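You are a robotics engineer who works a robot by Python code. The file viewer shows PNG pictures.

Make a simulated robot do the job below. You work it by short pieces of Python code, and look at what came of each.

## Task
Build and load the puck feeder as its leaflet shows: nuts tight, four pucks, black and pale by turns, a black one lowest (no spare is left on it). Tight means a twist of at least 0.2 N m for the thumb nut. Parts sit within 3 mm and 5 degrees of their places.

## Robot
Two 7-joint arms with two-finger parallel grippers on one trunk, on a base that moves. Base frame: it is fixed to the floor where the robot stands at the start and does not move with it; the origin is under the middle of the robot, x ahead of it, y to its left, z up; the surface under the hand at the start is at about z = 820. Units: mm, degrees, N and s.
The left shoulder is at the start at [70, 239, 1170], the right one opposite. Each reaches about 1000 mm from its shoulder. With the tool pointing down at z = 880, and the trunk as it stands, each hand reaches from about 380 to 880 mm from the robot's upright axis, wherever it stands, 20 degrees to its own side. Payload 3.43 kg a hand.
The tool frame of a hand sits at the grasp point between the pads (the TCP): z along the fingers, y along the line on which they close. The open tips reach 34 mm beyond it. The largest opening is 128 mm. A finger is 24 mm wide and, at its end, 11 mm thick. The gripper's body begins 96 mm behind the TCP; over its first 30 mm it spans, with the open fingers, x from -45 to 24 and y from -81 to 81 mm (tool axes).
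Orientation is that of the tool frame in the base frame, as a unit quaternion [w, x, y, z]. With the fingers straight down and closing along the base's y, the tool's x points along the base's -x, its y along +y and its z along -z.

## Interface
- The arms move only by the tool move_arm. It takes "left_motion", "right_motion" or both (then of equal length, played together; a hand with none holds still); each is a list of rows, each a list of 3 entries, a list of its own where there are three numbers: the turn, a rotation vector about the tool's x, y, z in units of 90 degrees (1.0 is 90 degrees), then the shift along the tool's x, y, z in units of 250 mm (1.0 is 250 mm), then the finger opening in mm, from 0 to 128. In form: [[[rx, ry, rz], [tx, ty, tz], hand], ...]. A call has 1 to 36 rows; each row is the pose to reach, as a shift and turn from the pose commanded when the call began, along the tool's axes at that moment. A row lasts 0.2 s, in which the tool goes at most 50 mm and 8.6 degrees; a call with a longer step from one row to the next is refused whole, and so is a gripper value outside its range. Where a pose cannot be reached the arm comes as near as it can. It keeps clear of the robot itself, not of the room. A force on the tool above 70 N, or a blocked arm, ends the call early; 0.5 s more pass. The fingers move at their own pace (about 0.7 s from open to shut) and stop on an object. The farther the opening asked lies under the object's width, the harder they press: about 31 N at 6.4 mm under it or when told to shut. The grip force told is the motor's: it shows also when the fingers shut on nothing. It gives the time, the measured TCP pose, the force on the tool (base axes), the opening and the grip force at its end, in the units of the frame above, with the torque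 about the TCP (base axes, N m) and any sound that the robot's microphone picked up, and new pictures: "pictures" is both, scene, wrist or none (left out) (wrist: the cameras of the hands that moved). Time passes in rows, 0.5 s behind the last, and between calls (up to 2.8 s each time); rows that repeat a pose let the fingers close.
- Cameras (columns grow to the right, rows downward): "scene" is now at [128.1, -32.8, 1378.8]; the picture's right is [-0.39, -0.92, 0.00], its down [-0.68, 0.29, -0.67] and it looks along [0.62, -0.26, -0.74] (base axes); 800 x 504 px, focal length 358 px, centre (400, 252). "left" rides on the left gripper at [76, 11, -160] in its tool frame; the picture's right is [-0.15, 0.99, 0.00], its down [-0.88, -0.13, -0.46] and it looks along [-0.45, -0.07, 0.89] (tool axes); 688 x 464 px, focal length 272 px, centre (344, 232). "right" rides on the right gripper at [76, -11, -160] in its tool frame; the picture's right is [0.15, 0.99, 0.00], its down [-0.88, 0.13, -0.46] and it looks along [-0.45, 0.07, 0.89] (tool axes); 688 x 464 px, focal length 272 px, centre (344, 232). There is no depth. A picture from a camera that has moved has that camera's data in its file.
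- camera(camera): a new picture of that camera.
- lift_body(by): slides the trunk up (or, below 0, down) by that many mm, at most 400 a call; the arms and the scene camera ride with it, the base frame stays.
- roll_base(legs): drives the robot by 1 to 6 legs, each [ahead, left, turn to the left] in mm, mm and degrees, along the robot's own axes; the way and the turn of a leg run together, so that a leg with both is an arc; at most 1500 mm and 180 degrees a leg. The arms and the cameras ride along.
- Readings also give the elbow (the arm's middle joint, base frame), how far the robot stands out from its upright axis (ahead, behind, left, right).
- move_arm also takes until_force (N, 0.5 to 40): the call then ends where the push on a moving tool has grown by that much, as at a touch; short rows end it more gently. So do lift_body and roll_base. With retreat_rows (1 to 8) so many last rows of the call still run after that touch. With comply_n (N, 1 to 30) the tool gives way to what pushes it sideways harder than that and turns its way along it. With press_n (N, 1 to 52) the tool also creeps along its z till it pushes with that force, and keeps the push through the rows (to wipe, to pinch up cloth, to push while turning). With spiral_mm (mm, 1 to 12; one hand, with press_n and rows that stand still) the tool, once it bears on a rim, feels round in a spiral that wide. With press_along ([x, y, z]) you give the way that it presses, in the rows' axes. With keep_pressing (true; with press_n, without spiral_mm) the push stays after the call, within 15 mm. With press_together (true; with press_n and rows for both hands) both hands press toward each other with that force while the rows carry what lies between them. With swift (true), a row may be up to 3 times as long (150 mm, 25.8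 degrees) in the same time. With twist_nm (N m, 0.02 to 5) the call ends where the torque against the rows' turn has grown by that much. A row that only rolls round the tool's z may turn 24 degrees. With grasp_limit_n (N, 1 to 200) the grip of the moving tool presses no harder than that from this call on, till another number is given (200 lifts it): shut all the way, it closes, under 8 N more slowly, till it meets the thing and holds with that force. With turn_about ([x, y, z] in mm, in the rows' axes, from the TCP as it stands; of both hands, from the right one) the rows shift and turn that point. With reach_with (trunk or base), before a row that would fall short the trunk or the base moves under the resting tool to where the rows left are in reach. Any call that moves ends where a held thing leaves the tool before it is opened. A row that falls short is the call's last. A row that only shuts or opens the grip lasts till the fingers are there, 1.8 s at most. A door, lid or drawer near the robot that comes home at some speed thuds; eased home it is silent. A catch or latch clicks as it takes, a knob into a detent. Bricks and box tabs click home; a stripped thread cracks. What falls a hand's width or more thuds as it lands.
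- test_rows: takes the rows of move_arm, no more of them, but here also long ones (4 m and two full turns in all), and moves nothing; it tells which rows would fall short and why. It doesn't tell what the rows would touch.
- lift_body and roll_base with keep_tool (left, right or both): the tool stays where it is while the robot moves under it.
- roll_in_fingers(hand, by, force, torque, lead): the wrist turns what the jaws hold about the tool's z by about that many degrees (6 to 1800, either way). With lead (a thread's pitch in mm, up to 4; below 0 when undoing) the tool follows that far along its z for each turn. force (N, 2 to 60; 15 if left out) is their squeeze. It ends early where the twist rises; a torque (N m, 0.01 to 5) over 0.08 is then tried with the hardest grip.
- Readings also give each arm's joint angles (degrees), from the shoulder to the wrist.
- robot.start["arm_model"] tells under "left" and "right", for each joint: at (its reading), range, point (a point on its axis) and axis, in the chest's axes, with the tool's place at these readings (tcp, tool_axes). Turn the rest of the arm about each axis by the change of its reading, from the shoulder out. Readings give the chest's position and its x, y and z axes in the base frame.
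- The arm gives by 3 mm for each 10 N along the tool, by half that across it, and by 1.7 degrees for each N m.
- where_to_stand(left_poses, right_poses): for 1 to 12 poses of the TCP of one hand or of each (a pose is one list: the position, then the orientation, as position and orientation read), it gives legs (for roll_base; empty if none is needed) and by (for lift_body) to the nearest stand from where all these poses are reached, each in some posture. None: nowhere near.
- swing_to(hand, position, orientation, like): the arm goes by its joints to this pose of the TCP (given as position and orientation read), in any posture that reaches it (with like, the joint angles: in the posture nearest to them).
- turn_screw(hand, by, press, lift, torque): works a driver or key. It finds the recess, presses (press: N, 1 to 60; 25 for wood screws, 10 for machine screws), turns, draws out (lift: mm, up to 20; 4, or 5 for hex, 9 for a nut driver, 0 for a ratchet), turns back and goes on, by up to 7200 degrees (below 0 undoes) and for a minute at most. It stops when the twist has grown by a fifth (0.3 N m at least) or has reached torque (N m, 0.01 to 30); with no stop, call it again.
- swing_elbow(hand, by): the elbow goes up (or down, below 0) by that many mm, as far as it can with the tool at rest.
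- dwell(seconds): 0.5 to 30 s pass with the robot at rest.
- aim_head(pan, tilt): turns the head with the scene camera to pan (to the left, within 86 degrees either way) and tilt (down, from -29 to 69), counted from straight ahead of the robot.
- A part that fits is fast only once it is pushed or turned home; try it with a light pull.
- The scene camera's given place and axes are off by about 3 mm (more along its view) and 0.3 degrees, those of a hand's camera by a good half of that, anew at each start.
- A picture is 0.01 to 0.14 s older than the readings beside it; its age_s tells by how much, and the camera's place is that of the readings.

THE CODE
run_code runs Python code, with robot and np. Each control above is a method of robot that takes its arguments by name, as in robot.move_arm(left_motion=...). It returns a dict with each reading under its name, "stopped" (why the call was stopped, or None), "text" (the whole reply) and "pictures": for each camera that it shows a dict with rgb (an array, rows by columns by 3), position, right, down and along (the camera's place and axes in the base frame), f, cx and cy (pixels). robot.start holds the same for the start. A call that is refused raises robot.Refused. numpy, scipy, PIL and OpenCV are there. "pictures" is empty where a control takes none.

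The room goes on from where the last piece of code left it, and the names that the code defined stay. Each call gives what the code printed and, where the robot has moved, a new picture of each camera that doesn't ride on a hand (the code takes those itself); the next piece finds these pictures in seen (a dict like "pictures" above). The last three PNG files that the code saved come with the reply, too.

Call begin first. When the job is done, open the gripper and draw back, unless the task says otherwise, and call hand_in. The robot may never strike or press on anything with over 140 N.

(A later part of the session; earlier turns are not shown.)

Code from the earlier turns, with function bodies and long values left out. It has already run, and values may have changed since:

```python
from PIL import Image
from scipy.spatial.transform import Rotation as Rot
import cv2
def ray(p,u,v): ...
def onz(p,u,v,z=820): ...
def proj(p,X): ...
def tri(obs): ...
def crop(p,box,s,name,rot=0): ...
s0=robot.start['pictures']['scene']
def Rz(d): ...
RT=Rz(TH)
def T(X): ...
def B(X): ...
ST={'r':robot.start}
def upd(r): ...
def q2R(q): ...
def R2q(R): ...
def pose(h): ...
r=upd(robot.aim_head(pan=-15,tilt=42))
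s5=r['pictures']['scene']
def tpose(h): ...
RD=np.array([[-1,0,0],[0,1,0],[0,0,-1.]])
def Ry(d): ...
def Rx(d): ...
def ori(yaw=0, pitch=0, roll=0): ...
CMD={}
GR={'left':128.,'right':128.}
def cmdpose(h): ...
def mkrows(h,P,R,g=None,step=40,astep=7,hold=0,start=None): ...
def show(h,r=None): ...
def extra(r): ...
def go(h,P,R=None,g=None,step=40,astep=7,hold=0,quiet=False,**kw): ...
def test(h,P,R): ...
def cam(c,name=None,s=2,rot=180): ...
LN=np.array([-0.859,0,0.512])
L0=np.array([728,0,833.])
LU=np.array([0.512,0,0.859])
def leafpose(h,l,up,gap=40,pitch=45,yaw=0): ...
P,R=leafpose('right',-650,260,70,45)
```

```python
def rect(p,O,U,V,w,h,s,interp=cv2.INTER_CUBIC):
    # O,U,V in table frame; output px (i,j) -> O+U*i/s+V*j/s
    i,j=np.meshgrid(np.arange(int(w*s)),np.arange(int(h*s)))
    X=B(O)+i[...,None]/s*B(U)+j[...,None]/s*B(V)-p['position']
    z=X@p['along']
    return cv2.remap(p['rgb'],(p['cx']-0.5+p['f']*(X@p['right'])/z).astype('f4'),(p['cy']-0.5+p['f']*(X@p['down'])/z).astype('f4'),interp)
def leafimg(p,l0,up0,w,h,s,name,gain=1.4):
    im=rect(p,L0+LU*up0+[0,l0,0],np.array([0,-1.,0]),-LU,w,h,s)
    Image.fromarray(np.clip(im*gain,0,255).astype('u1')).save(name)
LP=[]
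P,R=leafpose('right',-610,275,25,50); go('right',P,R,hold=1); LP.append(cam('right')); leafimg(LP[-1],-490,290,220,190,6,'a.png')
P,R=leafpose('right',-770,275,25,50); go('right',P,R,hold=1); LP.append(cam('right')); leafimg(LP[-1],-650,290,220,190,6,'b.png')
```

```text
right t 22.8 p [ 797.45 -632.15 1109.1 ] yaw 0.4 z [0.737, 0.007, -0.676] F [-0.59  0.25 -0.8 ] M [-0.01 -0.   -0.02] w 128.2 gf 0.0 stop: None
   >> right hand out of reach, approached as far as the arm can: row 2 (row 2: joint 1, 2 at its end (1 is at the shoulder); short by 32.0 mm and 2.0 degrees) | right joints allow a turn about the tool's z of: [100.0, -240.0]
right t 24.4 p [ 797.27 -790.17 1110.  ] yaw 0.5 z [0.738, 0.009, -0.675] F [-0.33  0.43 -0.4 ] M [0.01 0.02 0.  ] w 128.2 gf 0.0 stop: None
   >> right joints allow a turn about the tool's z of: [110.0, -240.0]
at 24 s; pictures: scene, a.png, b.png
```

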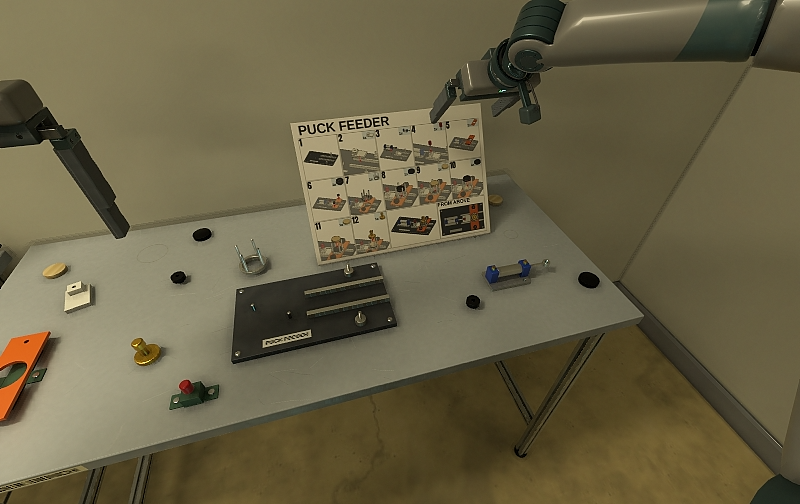

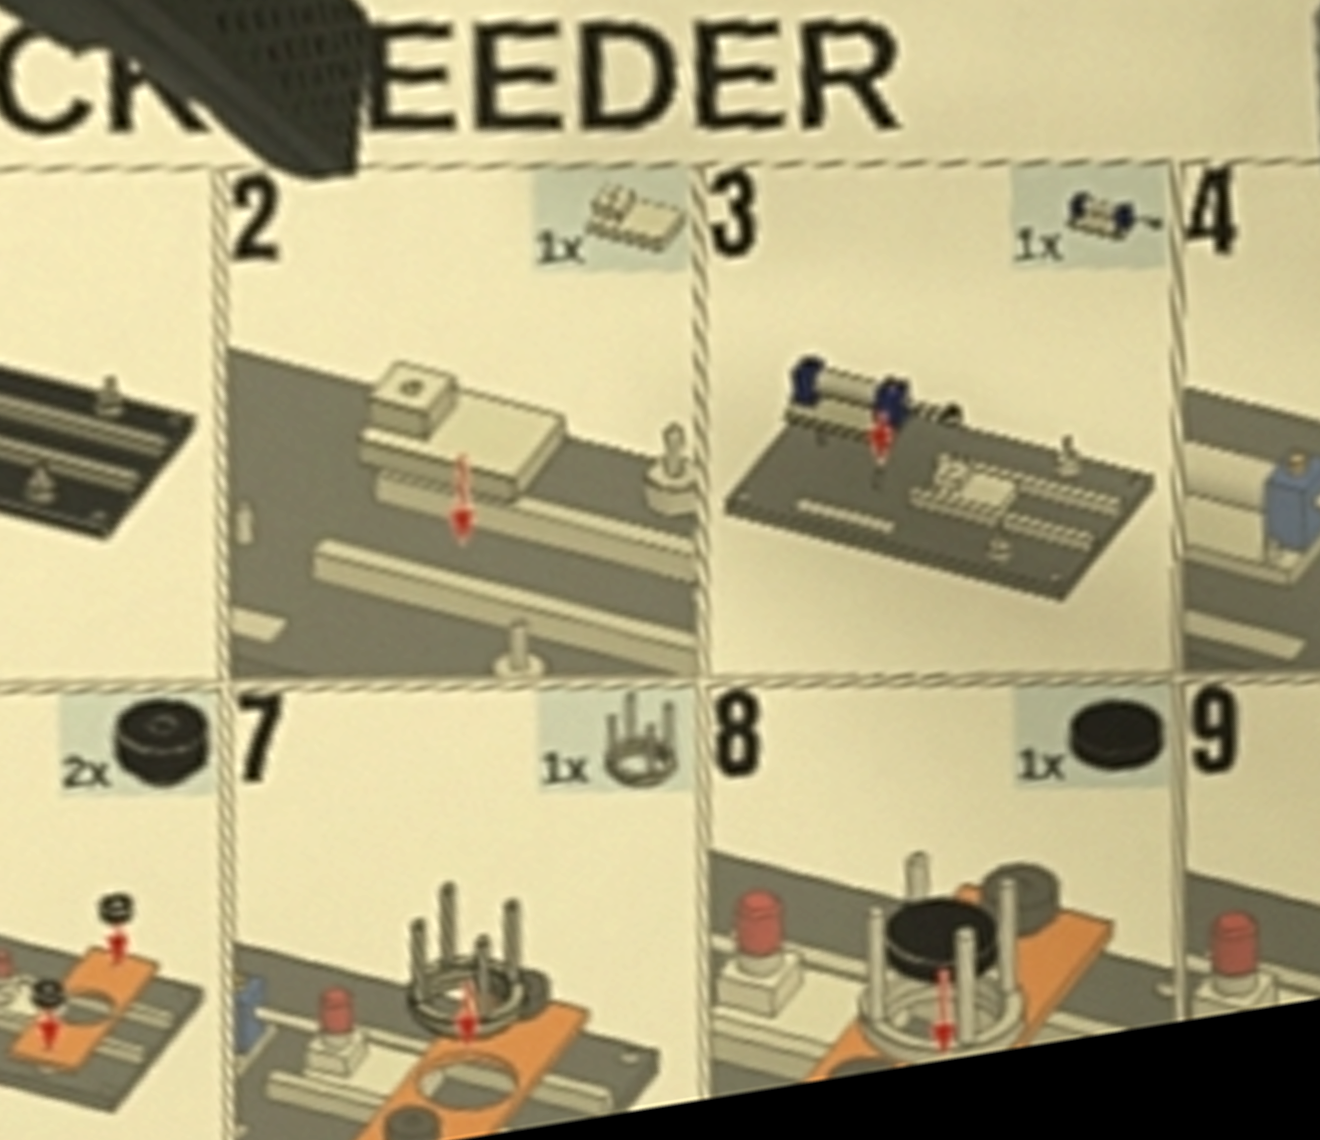

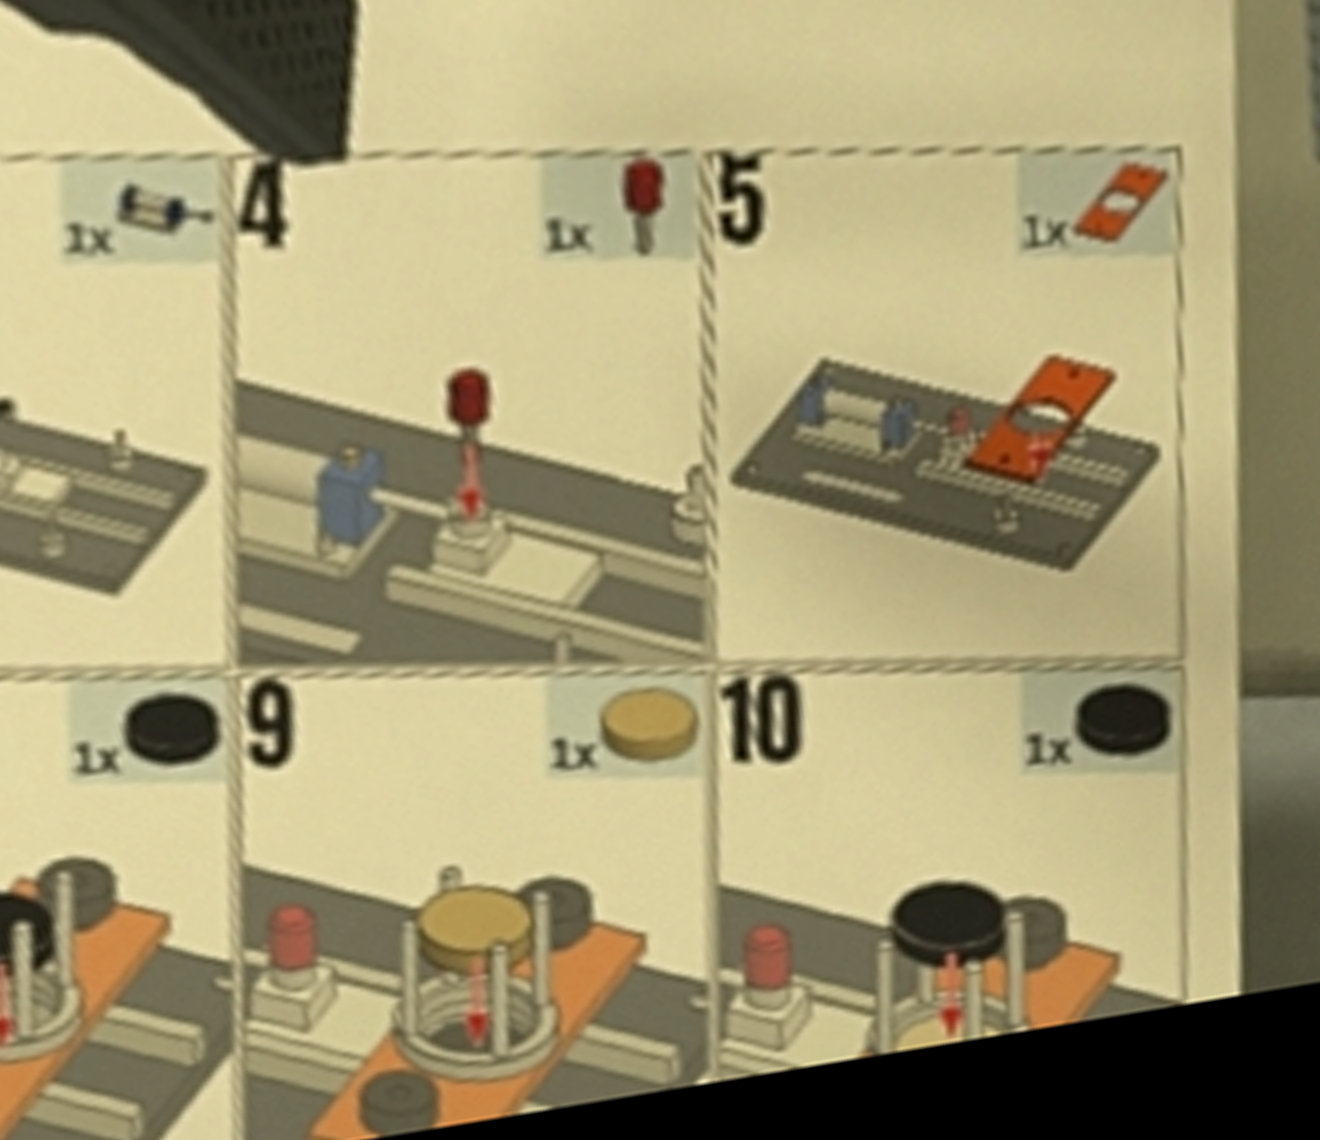

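```python
def go(h,P,R=None,g=None,step=40,astep=7,hold=0,quiet=False,**kw):
    p0,R0=cmdpose(h)
    if R is None: R=R0
    if g is not None: GR[h]=g
    P=np.array(P,float)
    rows=mkrows(h,P,R,None,step,astep,hold)
    if len(rows)>36:
        Rm=R0@Rot.from_rotvec(Rot.from_matrix(R0.T@R).as_rotvec()/2).as_matrix()
        r=go(h,(p0+P)/2,Rm,None,step,astep,0,True,**kw)
        if r['stopped'] or 'out of reach' in r['text']: 
            show(h); return r
        return go(h,P,R,None,step,astep,hold,quiet,**kw)
    r=upd(robot.move_arm(**{h+'_motion':rows},**kw))
    if r['stopped'] or 'press_n' in kw or 'comply_n' in kw or 'out of reach' in r['text']: CMD.pop(h,None)
    else: CMD[h]=(P,R)
    if not quiet: show(h)
    extra(r)
    return r
def extra(r):
    keys=('time','left_','right_','trunk travel','robot x','stands','chest','head','left joints allow','right joints allow')
    t=[l for l in r['text'].split('\n') if not l.startswith(keys)]
    if t: print('   >>',' | '.join(t))
CMD.clear()
go('right',[600,-740,1140],ori(0,10))
AM=robot.start['arm_model']
def fk(h,q,pts=False):
    m=AM[h]; R=np.eye(3); t=np.zeros(3); P=[]
    for i in range(7):
        a=np.array(m['axis'][i]); p=np.array(m['point'][i])
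        P.append(R@p+t)
        Ri=Rot.from_rotvec(a/np.linalg.norm(a)*np.radians(q[i]-m['at'][i])).as_matrix()
        t=R@(p-Ri@p)+t; R=R@Ri
    X=R@np.array(m['tcp'])+t; Rt=R@np.array(m['tool_axes']).T
    C=np.array(ST['r']['chest axes']).T; c=np.array(ST['r']['chest position'])
    if pts: return T(C@X+c),RT.T@C@Rt,[T(C@x+c) for x in P]
    return T(C@X+c),RT.T@C@Rt
for h in ['left','right']:
    print(ST['r'][h+'_joint angles'],fk(h,ST['r'][h+'_joint angles'])[0],tpose(h)[0],T(ST['r'][h+'_elbow']))
from scipy.optimize import least_squares
def ik(h,P,R,q0,w=0.05,qref=None):
    rg=np.array(AM[h]['range']); mid=rg.mean(1); half=(rg[:,1]-rg[:,0])/2
    def f(q):
        p,Rr=fk(h,q)
        return np.r_[p-P,Rot.from_matrix(Rr@R.T).as_rotvec(degrees=True)*5, w*20*((q-mid)/half)**3]
    s=least_squares(f,np.clip(q0,rg[:,0]+1,rg[:,1]-1),bounds=(rg[:,0],rg[:,1]))
    return s.x,np.linalg.norm(s.fun[:6])
rng=np.random.default_rng(0)
def iks(h,P,R,n=25):
    rg=np.array(AM[h]['range']); out=[]
    for k in range(n):
        q,e=ik(h,np.array(P,float),R,rng.uniform(rg[:,0],rg[:,1]))
        if e<2 and all(np.abs(q-o).max()>15 for o in out): out.append(q)
    for q in out: print(np.round(q),'elbow',np.round(fk(h,q,True)[2][3]))
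    return out
iks('right',[620,-560,880],ori(0));print();iks('right',[600,-740,1140],ori(0,10));
```

```text
right t 26.2 p [ 598.12 -738.65 1141.  ] yaw -0.0 z [0.177, 0.002, -0.984] F [ 0.29 -0.65  0.3 ] M [ 0.02  0.02 -0.01] w 128.2 gf 0.0 stop: None
[111.0, 50.7, -88.4, 104.0, -72.5, 103.6, -123.8] [ 554.98 -147.2  1131.08] [ 560.68 -150.21 1129.1 ] [ 346.31  104.96 1277.1 ]
[-44.3, 135.4, 56.3, 103.6, 112.5, -77.9, 48.9] [ 592.44 -735.74 1143.67] [ 598.12 -738.65 1141.  ] [ 303.29 -969.34 1393.9 ]
[  92.   27. -102.   95.  -89.   79. -113.] elbow [ 460. -851. 1180.]
[ 90.  27. -99.  95.  90. -81.  67.] elbow [ 459. -853. 1168.]

[145. -23. 143. 102.  49.  59. 132.] elbow [ 315. -535. 1487.]
[-43. 137.  53. 102. 114. -76.  47.] elbow [ 303. -960. 1397.]
[ 119.   49. -100.  102.  103.  -92.   52.] elbow [ 333. -985. 1315.]
[ 120.   49. -101.  102.  -77.   91. -128.] elbow [ 333. -985. 1317.]
at 26 s; pictures: scene
```

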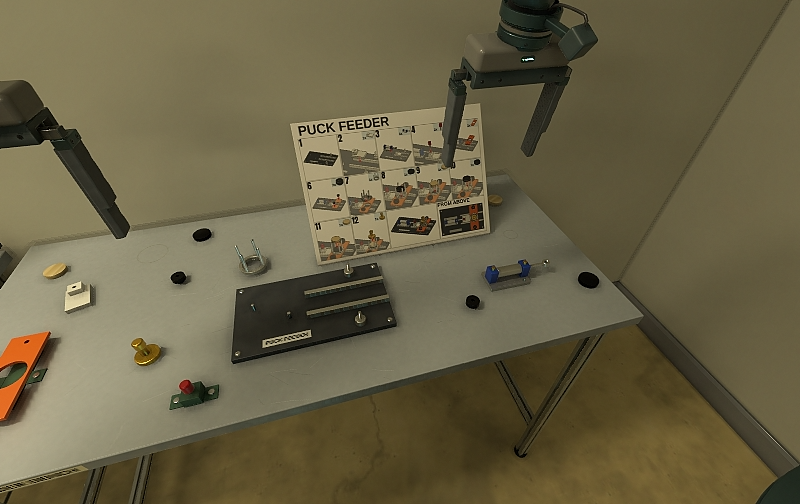

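```python
go('right',[520,-760,1170],ori(0,0))
q,e=ik('right',np.array([520,-760,1150.]),ori(0,0),[119,49,-100,102,103,-92,52]);print(q,e)
def swing(h,P,R,like=None):
    kw={} if like is None else dict(like=[float(x) for x in like])
    r=upd(robot.swing_to(hand=h,position=B(P).tolist(),orientation=R2q(RT@R),**kw)); CMD.pop(h,None); show(h); extra(r); print(r[h+'_joint angles']); return r
try:
    swing('right',[520,-760,1150],ori(0,0),q)
except robot.Refused as e: print(e)
```

```text
right t 27.4 p [ 518.8  -756.94 1167.8 ] yaw -0.1 z [0.004, 0.003, -1.0] F [-0.23 -0.27 -0.5 ] M [-0.    0.04  0.  ] w 128.2 gf 0.0 stop: None
[ 124.7    53.15 -103.14  107.74  114.08  -98.02   53.52] 0.0023317330841522237
right t 35.5 p [ 518.99 -759.8  1150.  ] yaw -0.1 z [-0.001, 0.006, -1.0] F [-0.04  0.51  0.  ] M [-0.01 -0.   -0.02] w 128.2 gf 0.0 stop: None
[122.0, 53.9, -98.6, 108.7, 113.4, -100.1, 55.0]
at 35 s; pictures: scene
```

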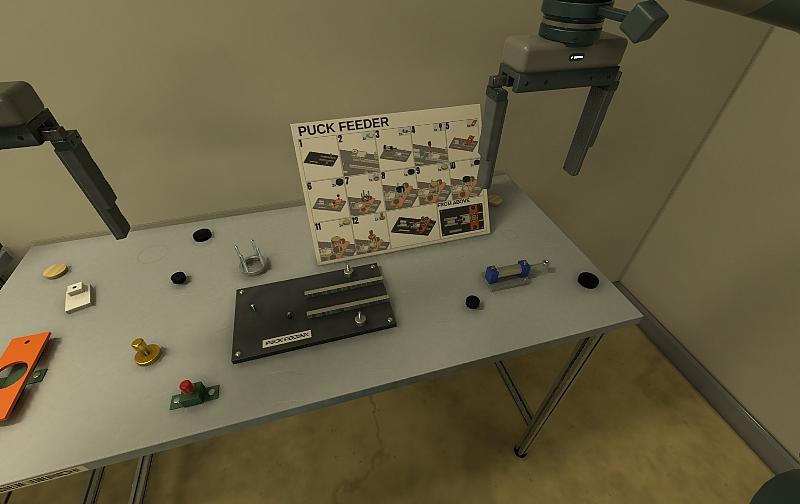

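```python
P,R=leafpose('right',-775,130,80,45); go('right',P,R)
P,R=leafpose('right',-775,125,25,45); go('right',P,R,hold=1); LP.append(cam('right')); leafimg(LP[-1],-735,105,130,100,10,'a.png')
P,R=leafpose('right',-680,125,25,45); go('right',P,R,hold=1); LP.append(cam('right')); leafimg(LP[-1],-610,105,130,100,10,'b.png')
P,R=leafpose('right',-550,190,25,45); go('right',P,R,hold=1); LP.append(cam('right')); leafimg(LP[-1],-445,190,200,190,6,'c.png')
```

```text
right t 38.1 p [ 706.87 -775.53 1010.3 ] yaw 0.5 z [0.707, 0.004, -0.707] F [-0.23 -0.27  0.3 ] M [-0.01 -0.01  0.  ] w 128.2 gf 0.2 stop: None
right t 39.9 p [ 748.19 -773.19  977.1 ] yaw 0.5 z [0.71, 0.005, -0.704] F [-0.3 -0.4  0. ] M [0.   0.02 0.02] w 128.2 gf 0.0 stop: None
right t 41.1 p [ 749.96 -681.76  976.9 ] yaw 0.5 z [0.71, 0.005, -0.704] F [-0.62  1.07  0.6 ] M [-0.04  0.01  0.  ] w 128.2 gf 0.2 stop: None
right t 42.5 p [ 783.08 -549.03 1030.2 ] yaw 0.4 z [0.707, 0.002, -0.707] F [-1.28  0.47  0.  ] M [0.   0.03 0.02] w 128.2 gf 0.1 stop: None
at 43 s; pictures: scene, a.png, b.png, c.png
```

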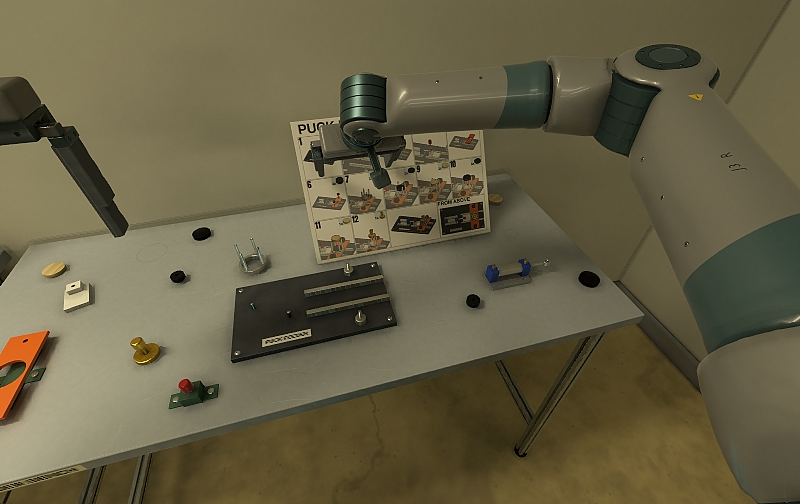

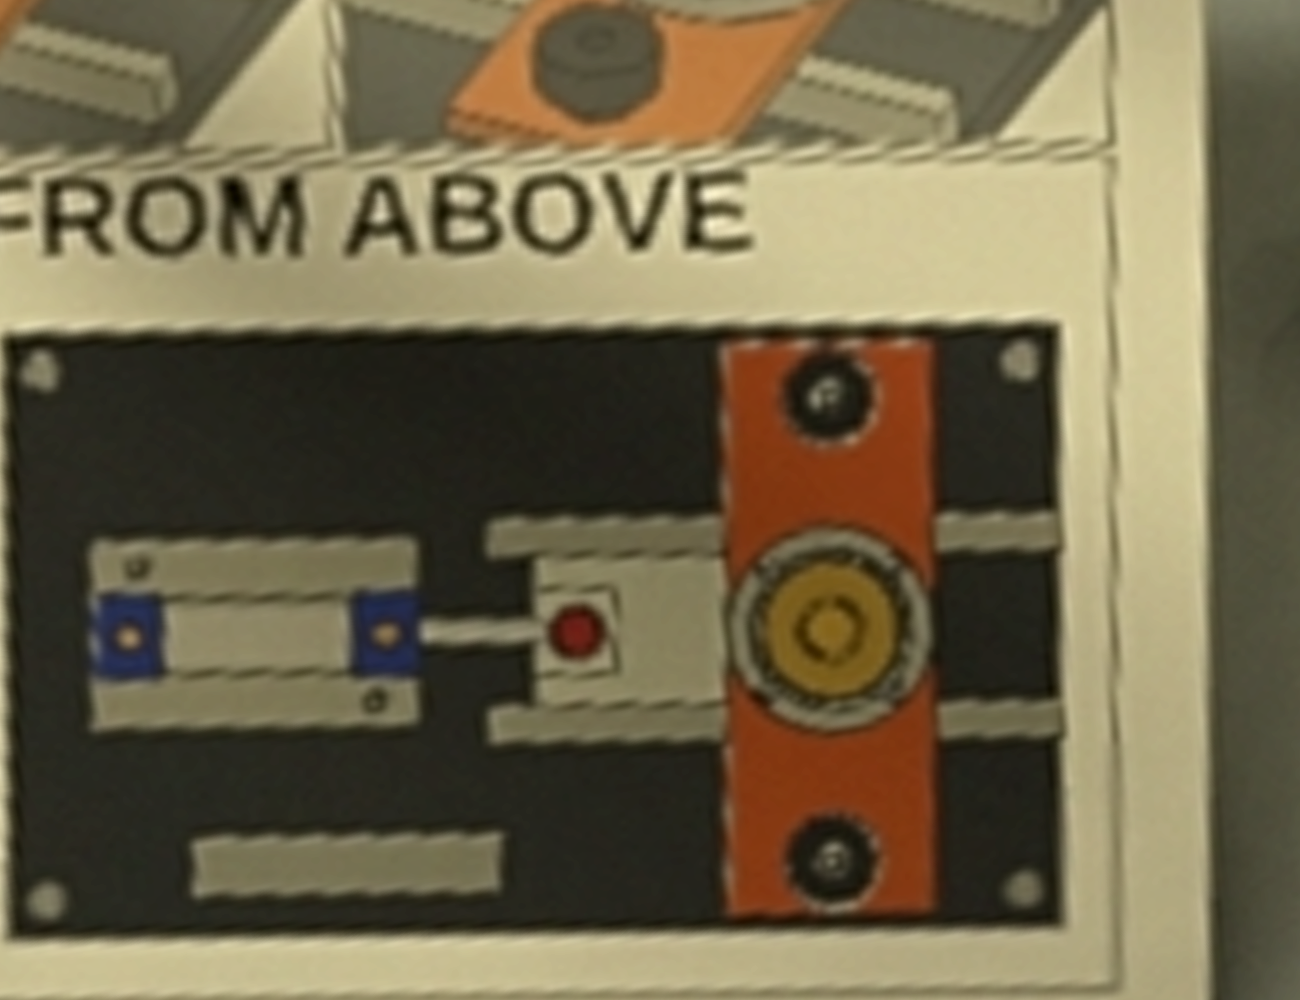

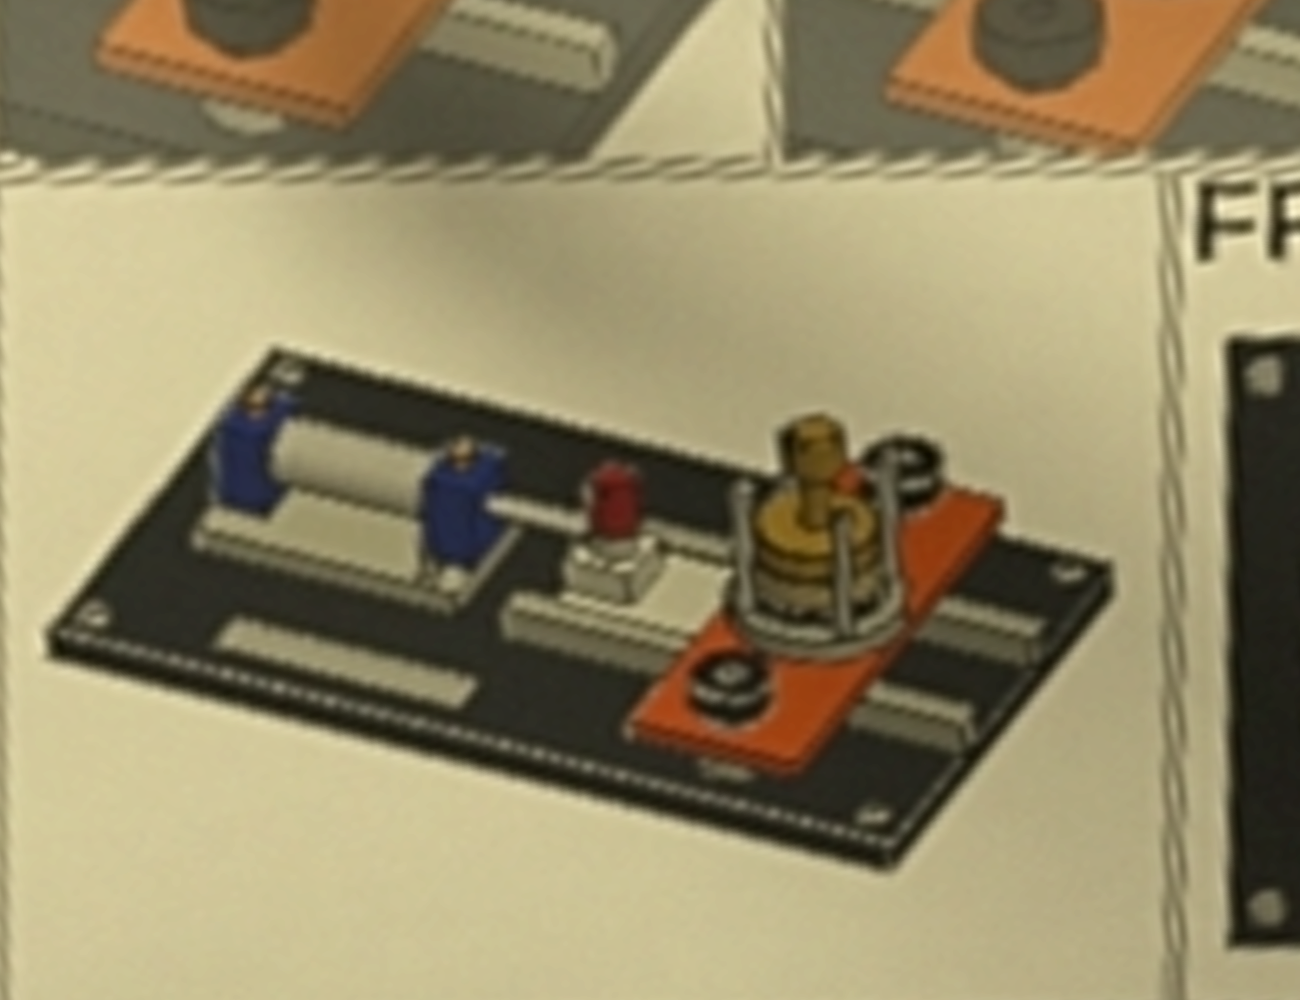

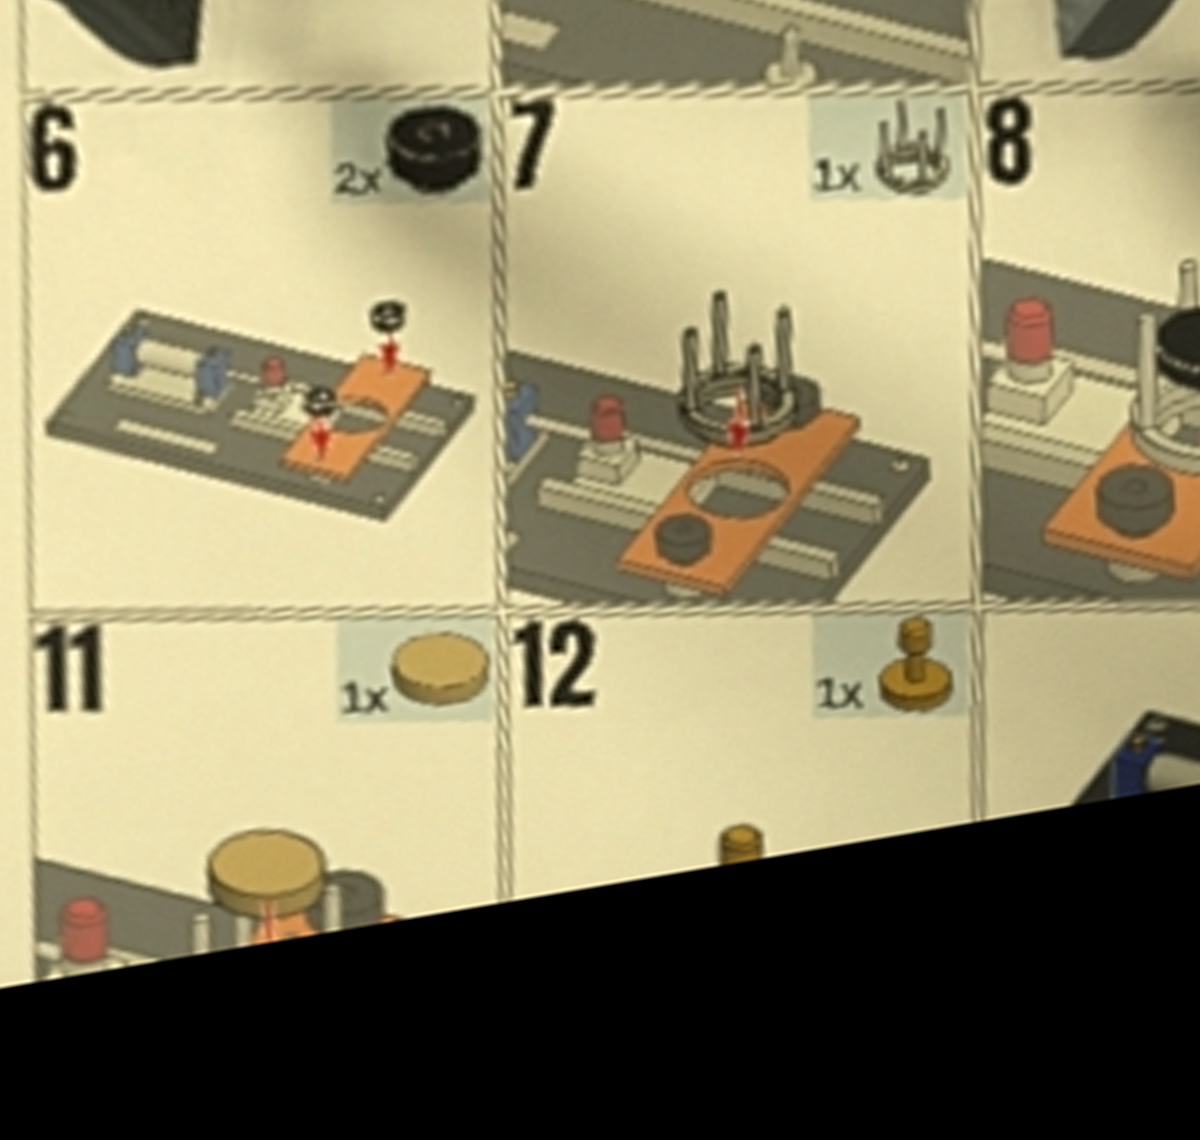

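```python
P,R=leafpose('right',-540,125,25,45); go('right',P,R,hold=1); LP.append(cam('right')); leafimg(LP[-1],-445,105,180,105,7,'a.png')
go('right',[640,-520,1030],ori(0,15))
go('right',[640,-500,940],ori(0,0),hold=2)
V={}
V['p1']=cam('right','b.png')
go('right',[640,-370,940],ori(0,0),hold=2)
V['p2']=cam('right','c.png')
```

```text
right t 43.4 p [ 750.63 -540.13  973.  ] yaw 0.4 z [0.71, 0.003, -0.704] F [-0.05  0.19  0.2 ] M [ 0.01 -0.02  0.01] w 128.2 gf 0.0 stop: None
right t 45.7 p [ 640.5  -520.05 1028.7 ] yaw 0.2 z [0.257, -0.006, -0.966] F [ 0.14 -0.48  0.6 ] M [ 0.01 -0.05  0.01] w 128.2 gf 0.0 stop: None
right t 47.0 p [ 639.37 -500.63  935.9 ] yaw 0.4 z [0.001, -0.008, -1.0] F [0.  0.  0.4] M [-0.   -0.02 -0.02] w 128.2 gf 0.0 stop: None
right t 48.4 p [ 641.14 -372.09  938.9 ] yaw 0.4 z [0.003, -0.008, -1.0] F [ 0.73 -0.73  1.  ] M [-0.01  0.01 -0.03] w 128.2 gf 0.0 stop: None
at 48 s; pictures: scene, a.png, b.png, c.png
```

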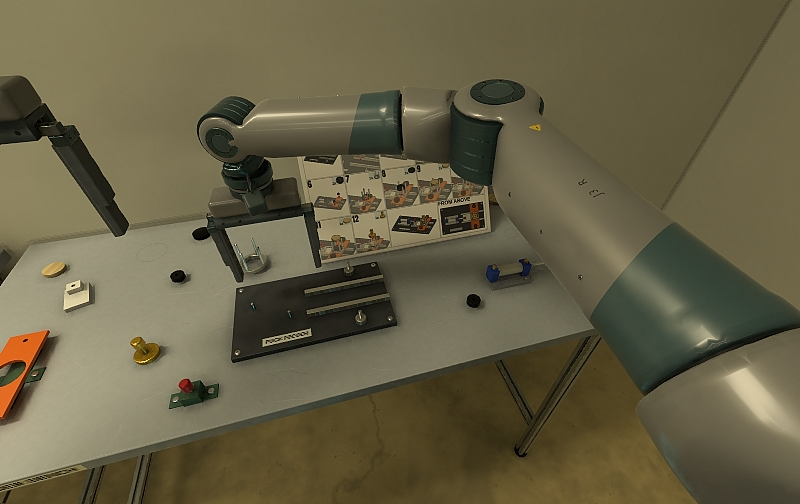

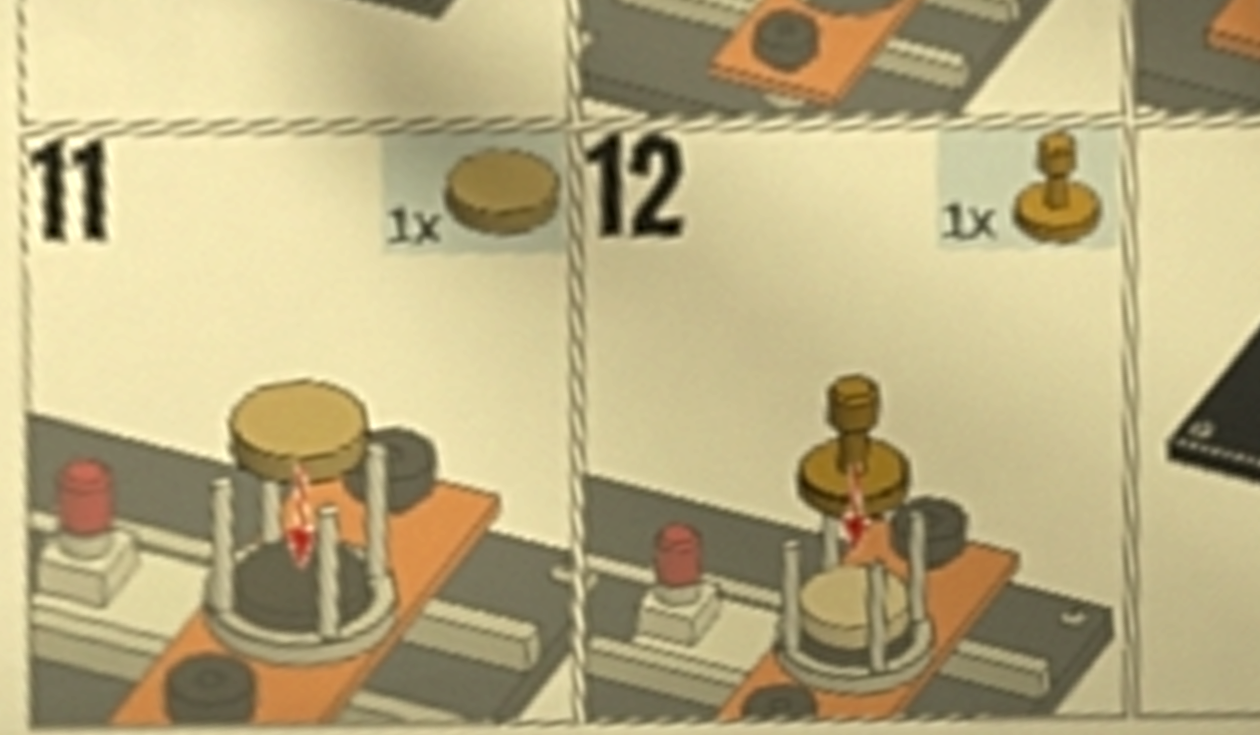

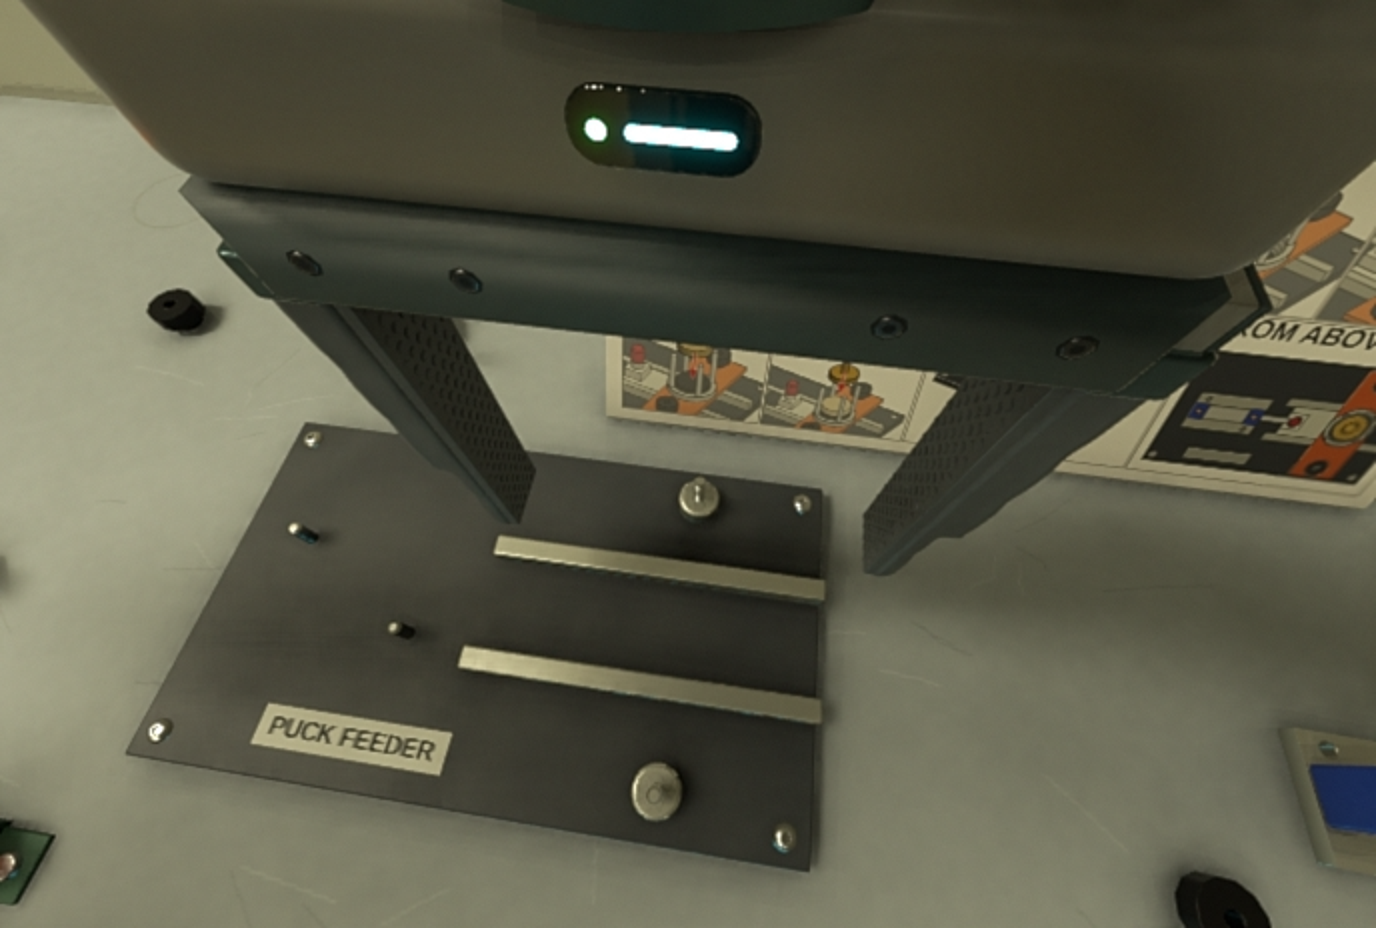

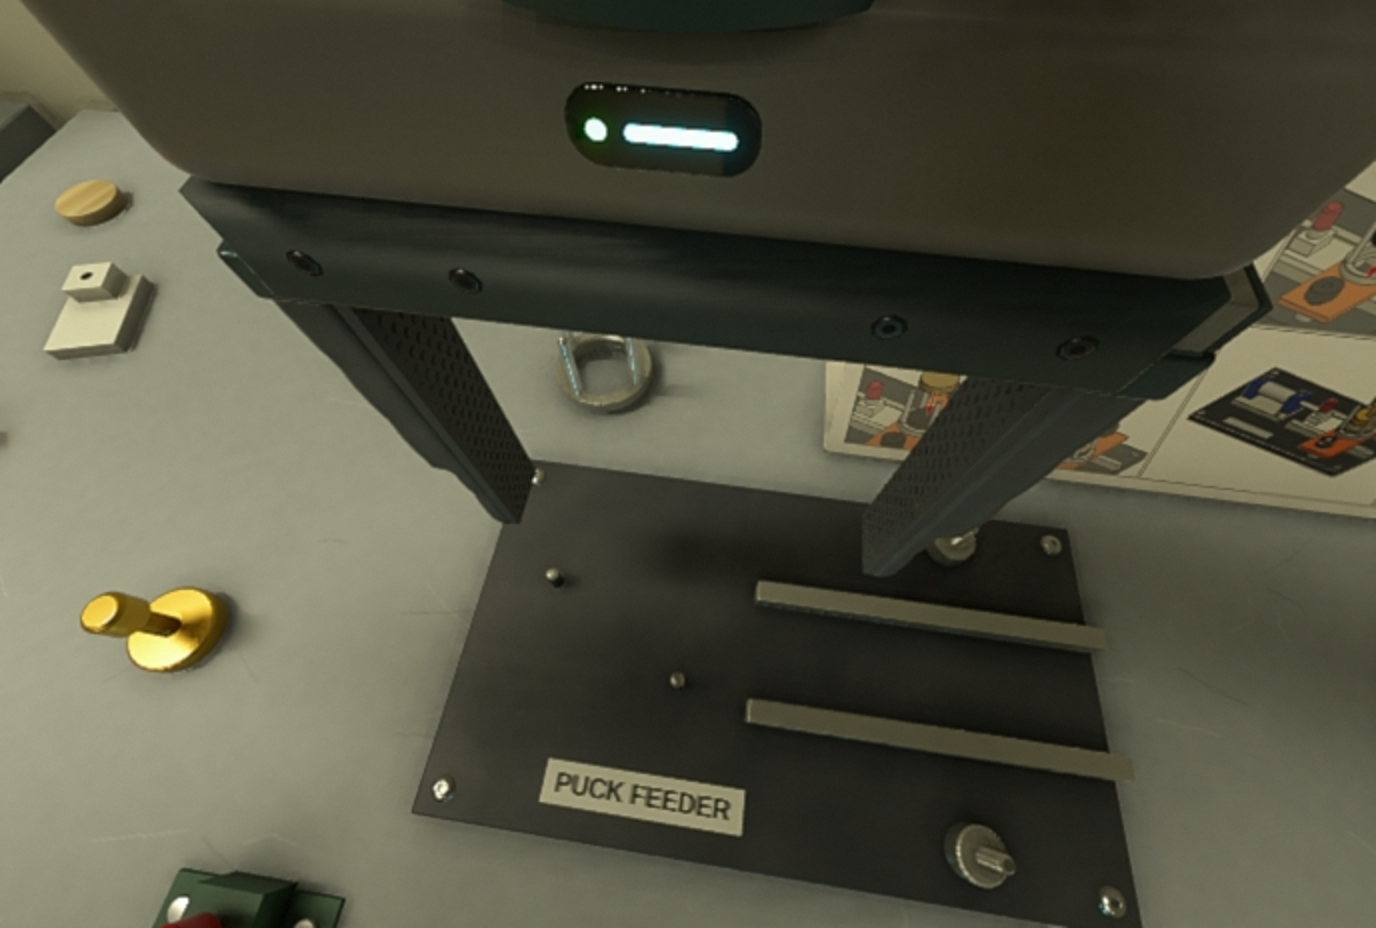

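```python
def D(x,y): return 688-x/2,464-y/2
def triD(*obs):
    X,e=tri([(V[k],*D(x,y)) for k,x,y in obs]); return T(X),np.abs(e).max()
for n,(a,b) in dict(cFL=((127,753),(413,812)),cBR=((822,490),(1066,530)),railF1=((458,666),(746,720)),railF2=((464,646),(749,699)),railB1=((494,554),(756,600)),railB2=((499,536),(758,581)),railFe=((821,722),(1134,780)),lab1=((251,743),(540,801)),lab2=((453,732),(745,790)),d1=((296,529),(552,575)),d2=((396,628),(677,680)),studF=((657,794),(1006,866)),scr=((157,731),(443,789)),scr2=((784,837),(1111,903))).items():
    print(n,*triD(('p1',*a),('p2',*b)))
def settle(h,n=3):
    r=upd(robot.move_arm(**{h+'_motion':[[[0,0,0],[0,0,0],float(GR[h])]]*n})); return r
def look(h,key,P=None,R=None,name=None,n=4):
    if P is not None: go(h,P,R,hold=n,quiet=True)
    show(h)
    V[key]=cam(h,name); V[key]['hand']=h
    return V[key]
look('right','c0',[650,-440,930],ori(0))
look('right','c1',[620,-380,930],ori(80),'a.png')
look('right','c2',[590,-430,930],ori(170),'b.png')
```

```text
cFL [ 523.   -271.25  827.23] 0.2
cBR [ 696.02 -565.2   828.1 ] 0.2
railF1 [ 578.68 -405.61  839.03] 0.4
railF2 [ 587.15 -405.91  840.41] 0.3
railB1 [ 631.2  -405.01  838.48] 0.3
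railB2 [ 640.23 -404.99  839.55] 0.3
railFe [ 580.57 -566.54  840.97] 0.4
lab1 [ 535.04 -323.47  828.94] 0.3
lab2 [ 552.36 -408.93  829.37] 0.1
d1 [ 627.21 -306.71  842.69] 0.2
d2 [ 589.84 -373.49  842.06] 0.4
studF [ 544.74 -502.61  857.06] 0.4
scr [ 533.33 -282.12  830.89] 0.3
scr2 [ 536.1  -555.63  830.78] 0.1
right t 49.8 p [ 650.33 -442.03  928.9 ] yaw 0.4 z [0.003, -0.008, -1.0] F [ 0.12 -0.07 -0.4 ] M [ 0.    0.03 -0.01] w 128.2 gf 0.0 stop: None
right t 53.0 p [ 622.01 -379.79  928.1 ] yaw 80.2 z [-0.002, -0.009, -1.0] F [-0.48 -0.14  0.8 ] M [-0.02  0.02  0.01] w 128.2 gf 0.0 stop: None
right t 56.5 p [ 590.69 -430.33  928.3 ] yaw 169.9 z [-0.002, -0.008, -1.0] F [-0.29 -0.08 -0.3 ] M [-0.04  0.02  0.03] w 128.2 gf 0.1 stop: None
at 57 s; pictures: scene, a.png, b.png
```

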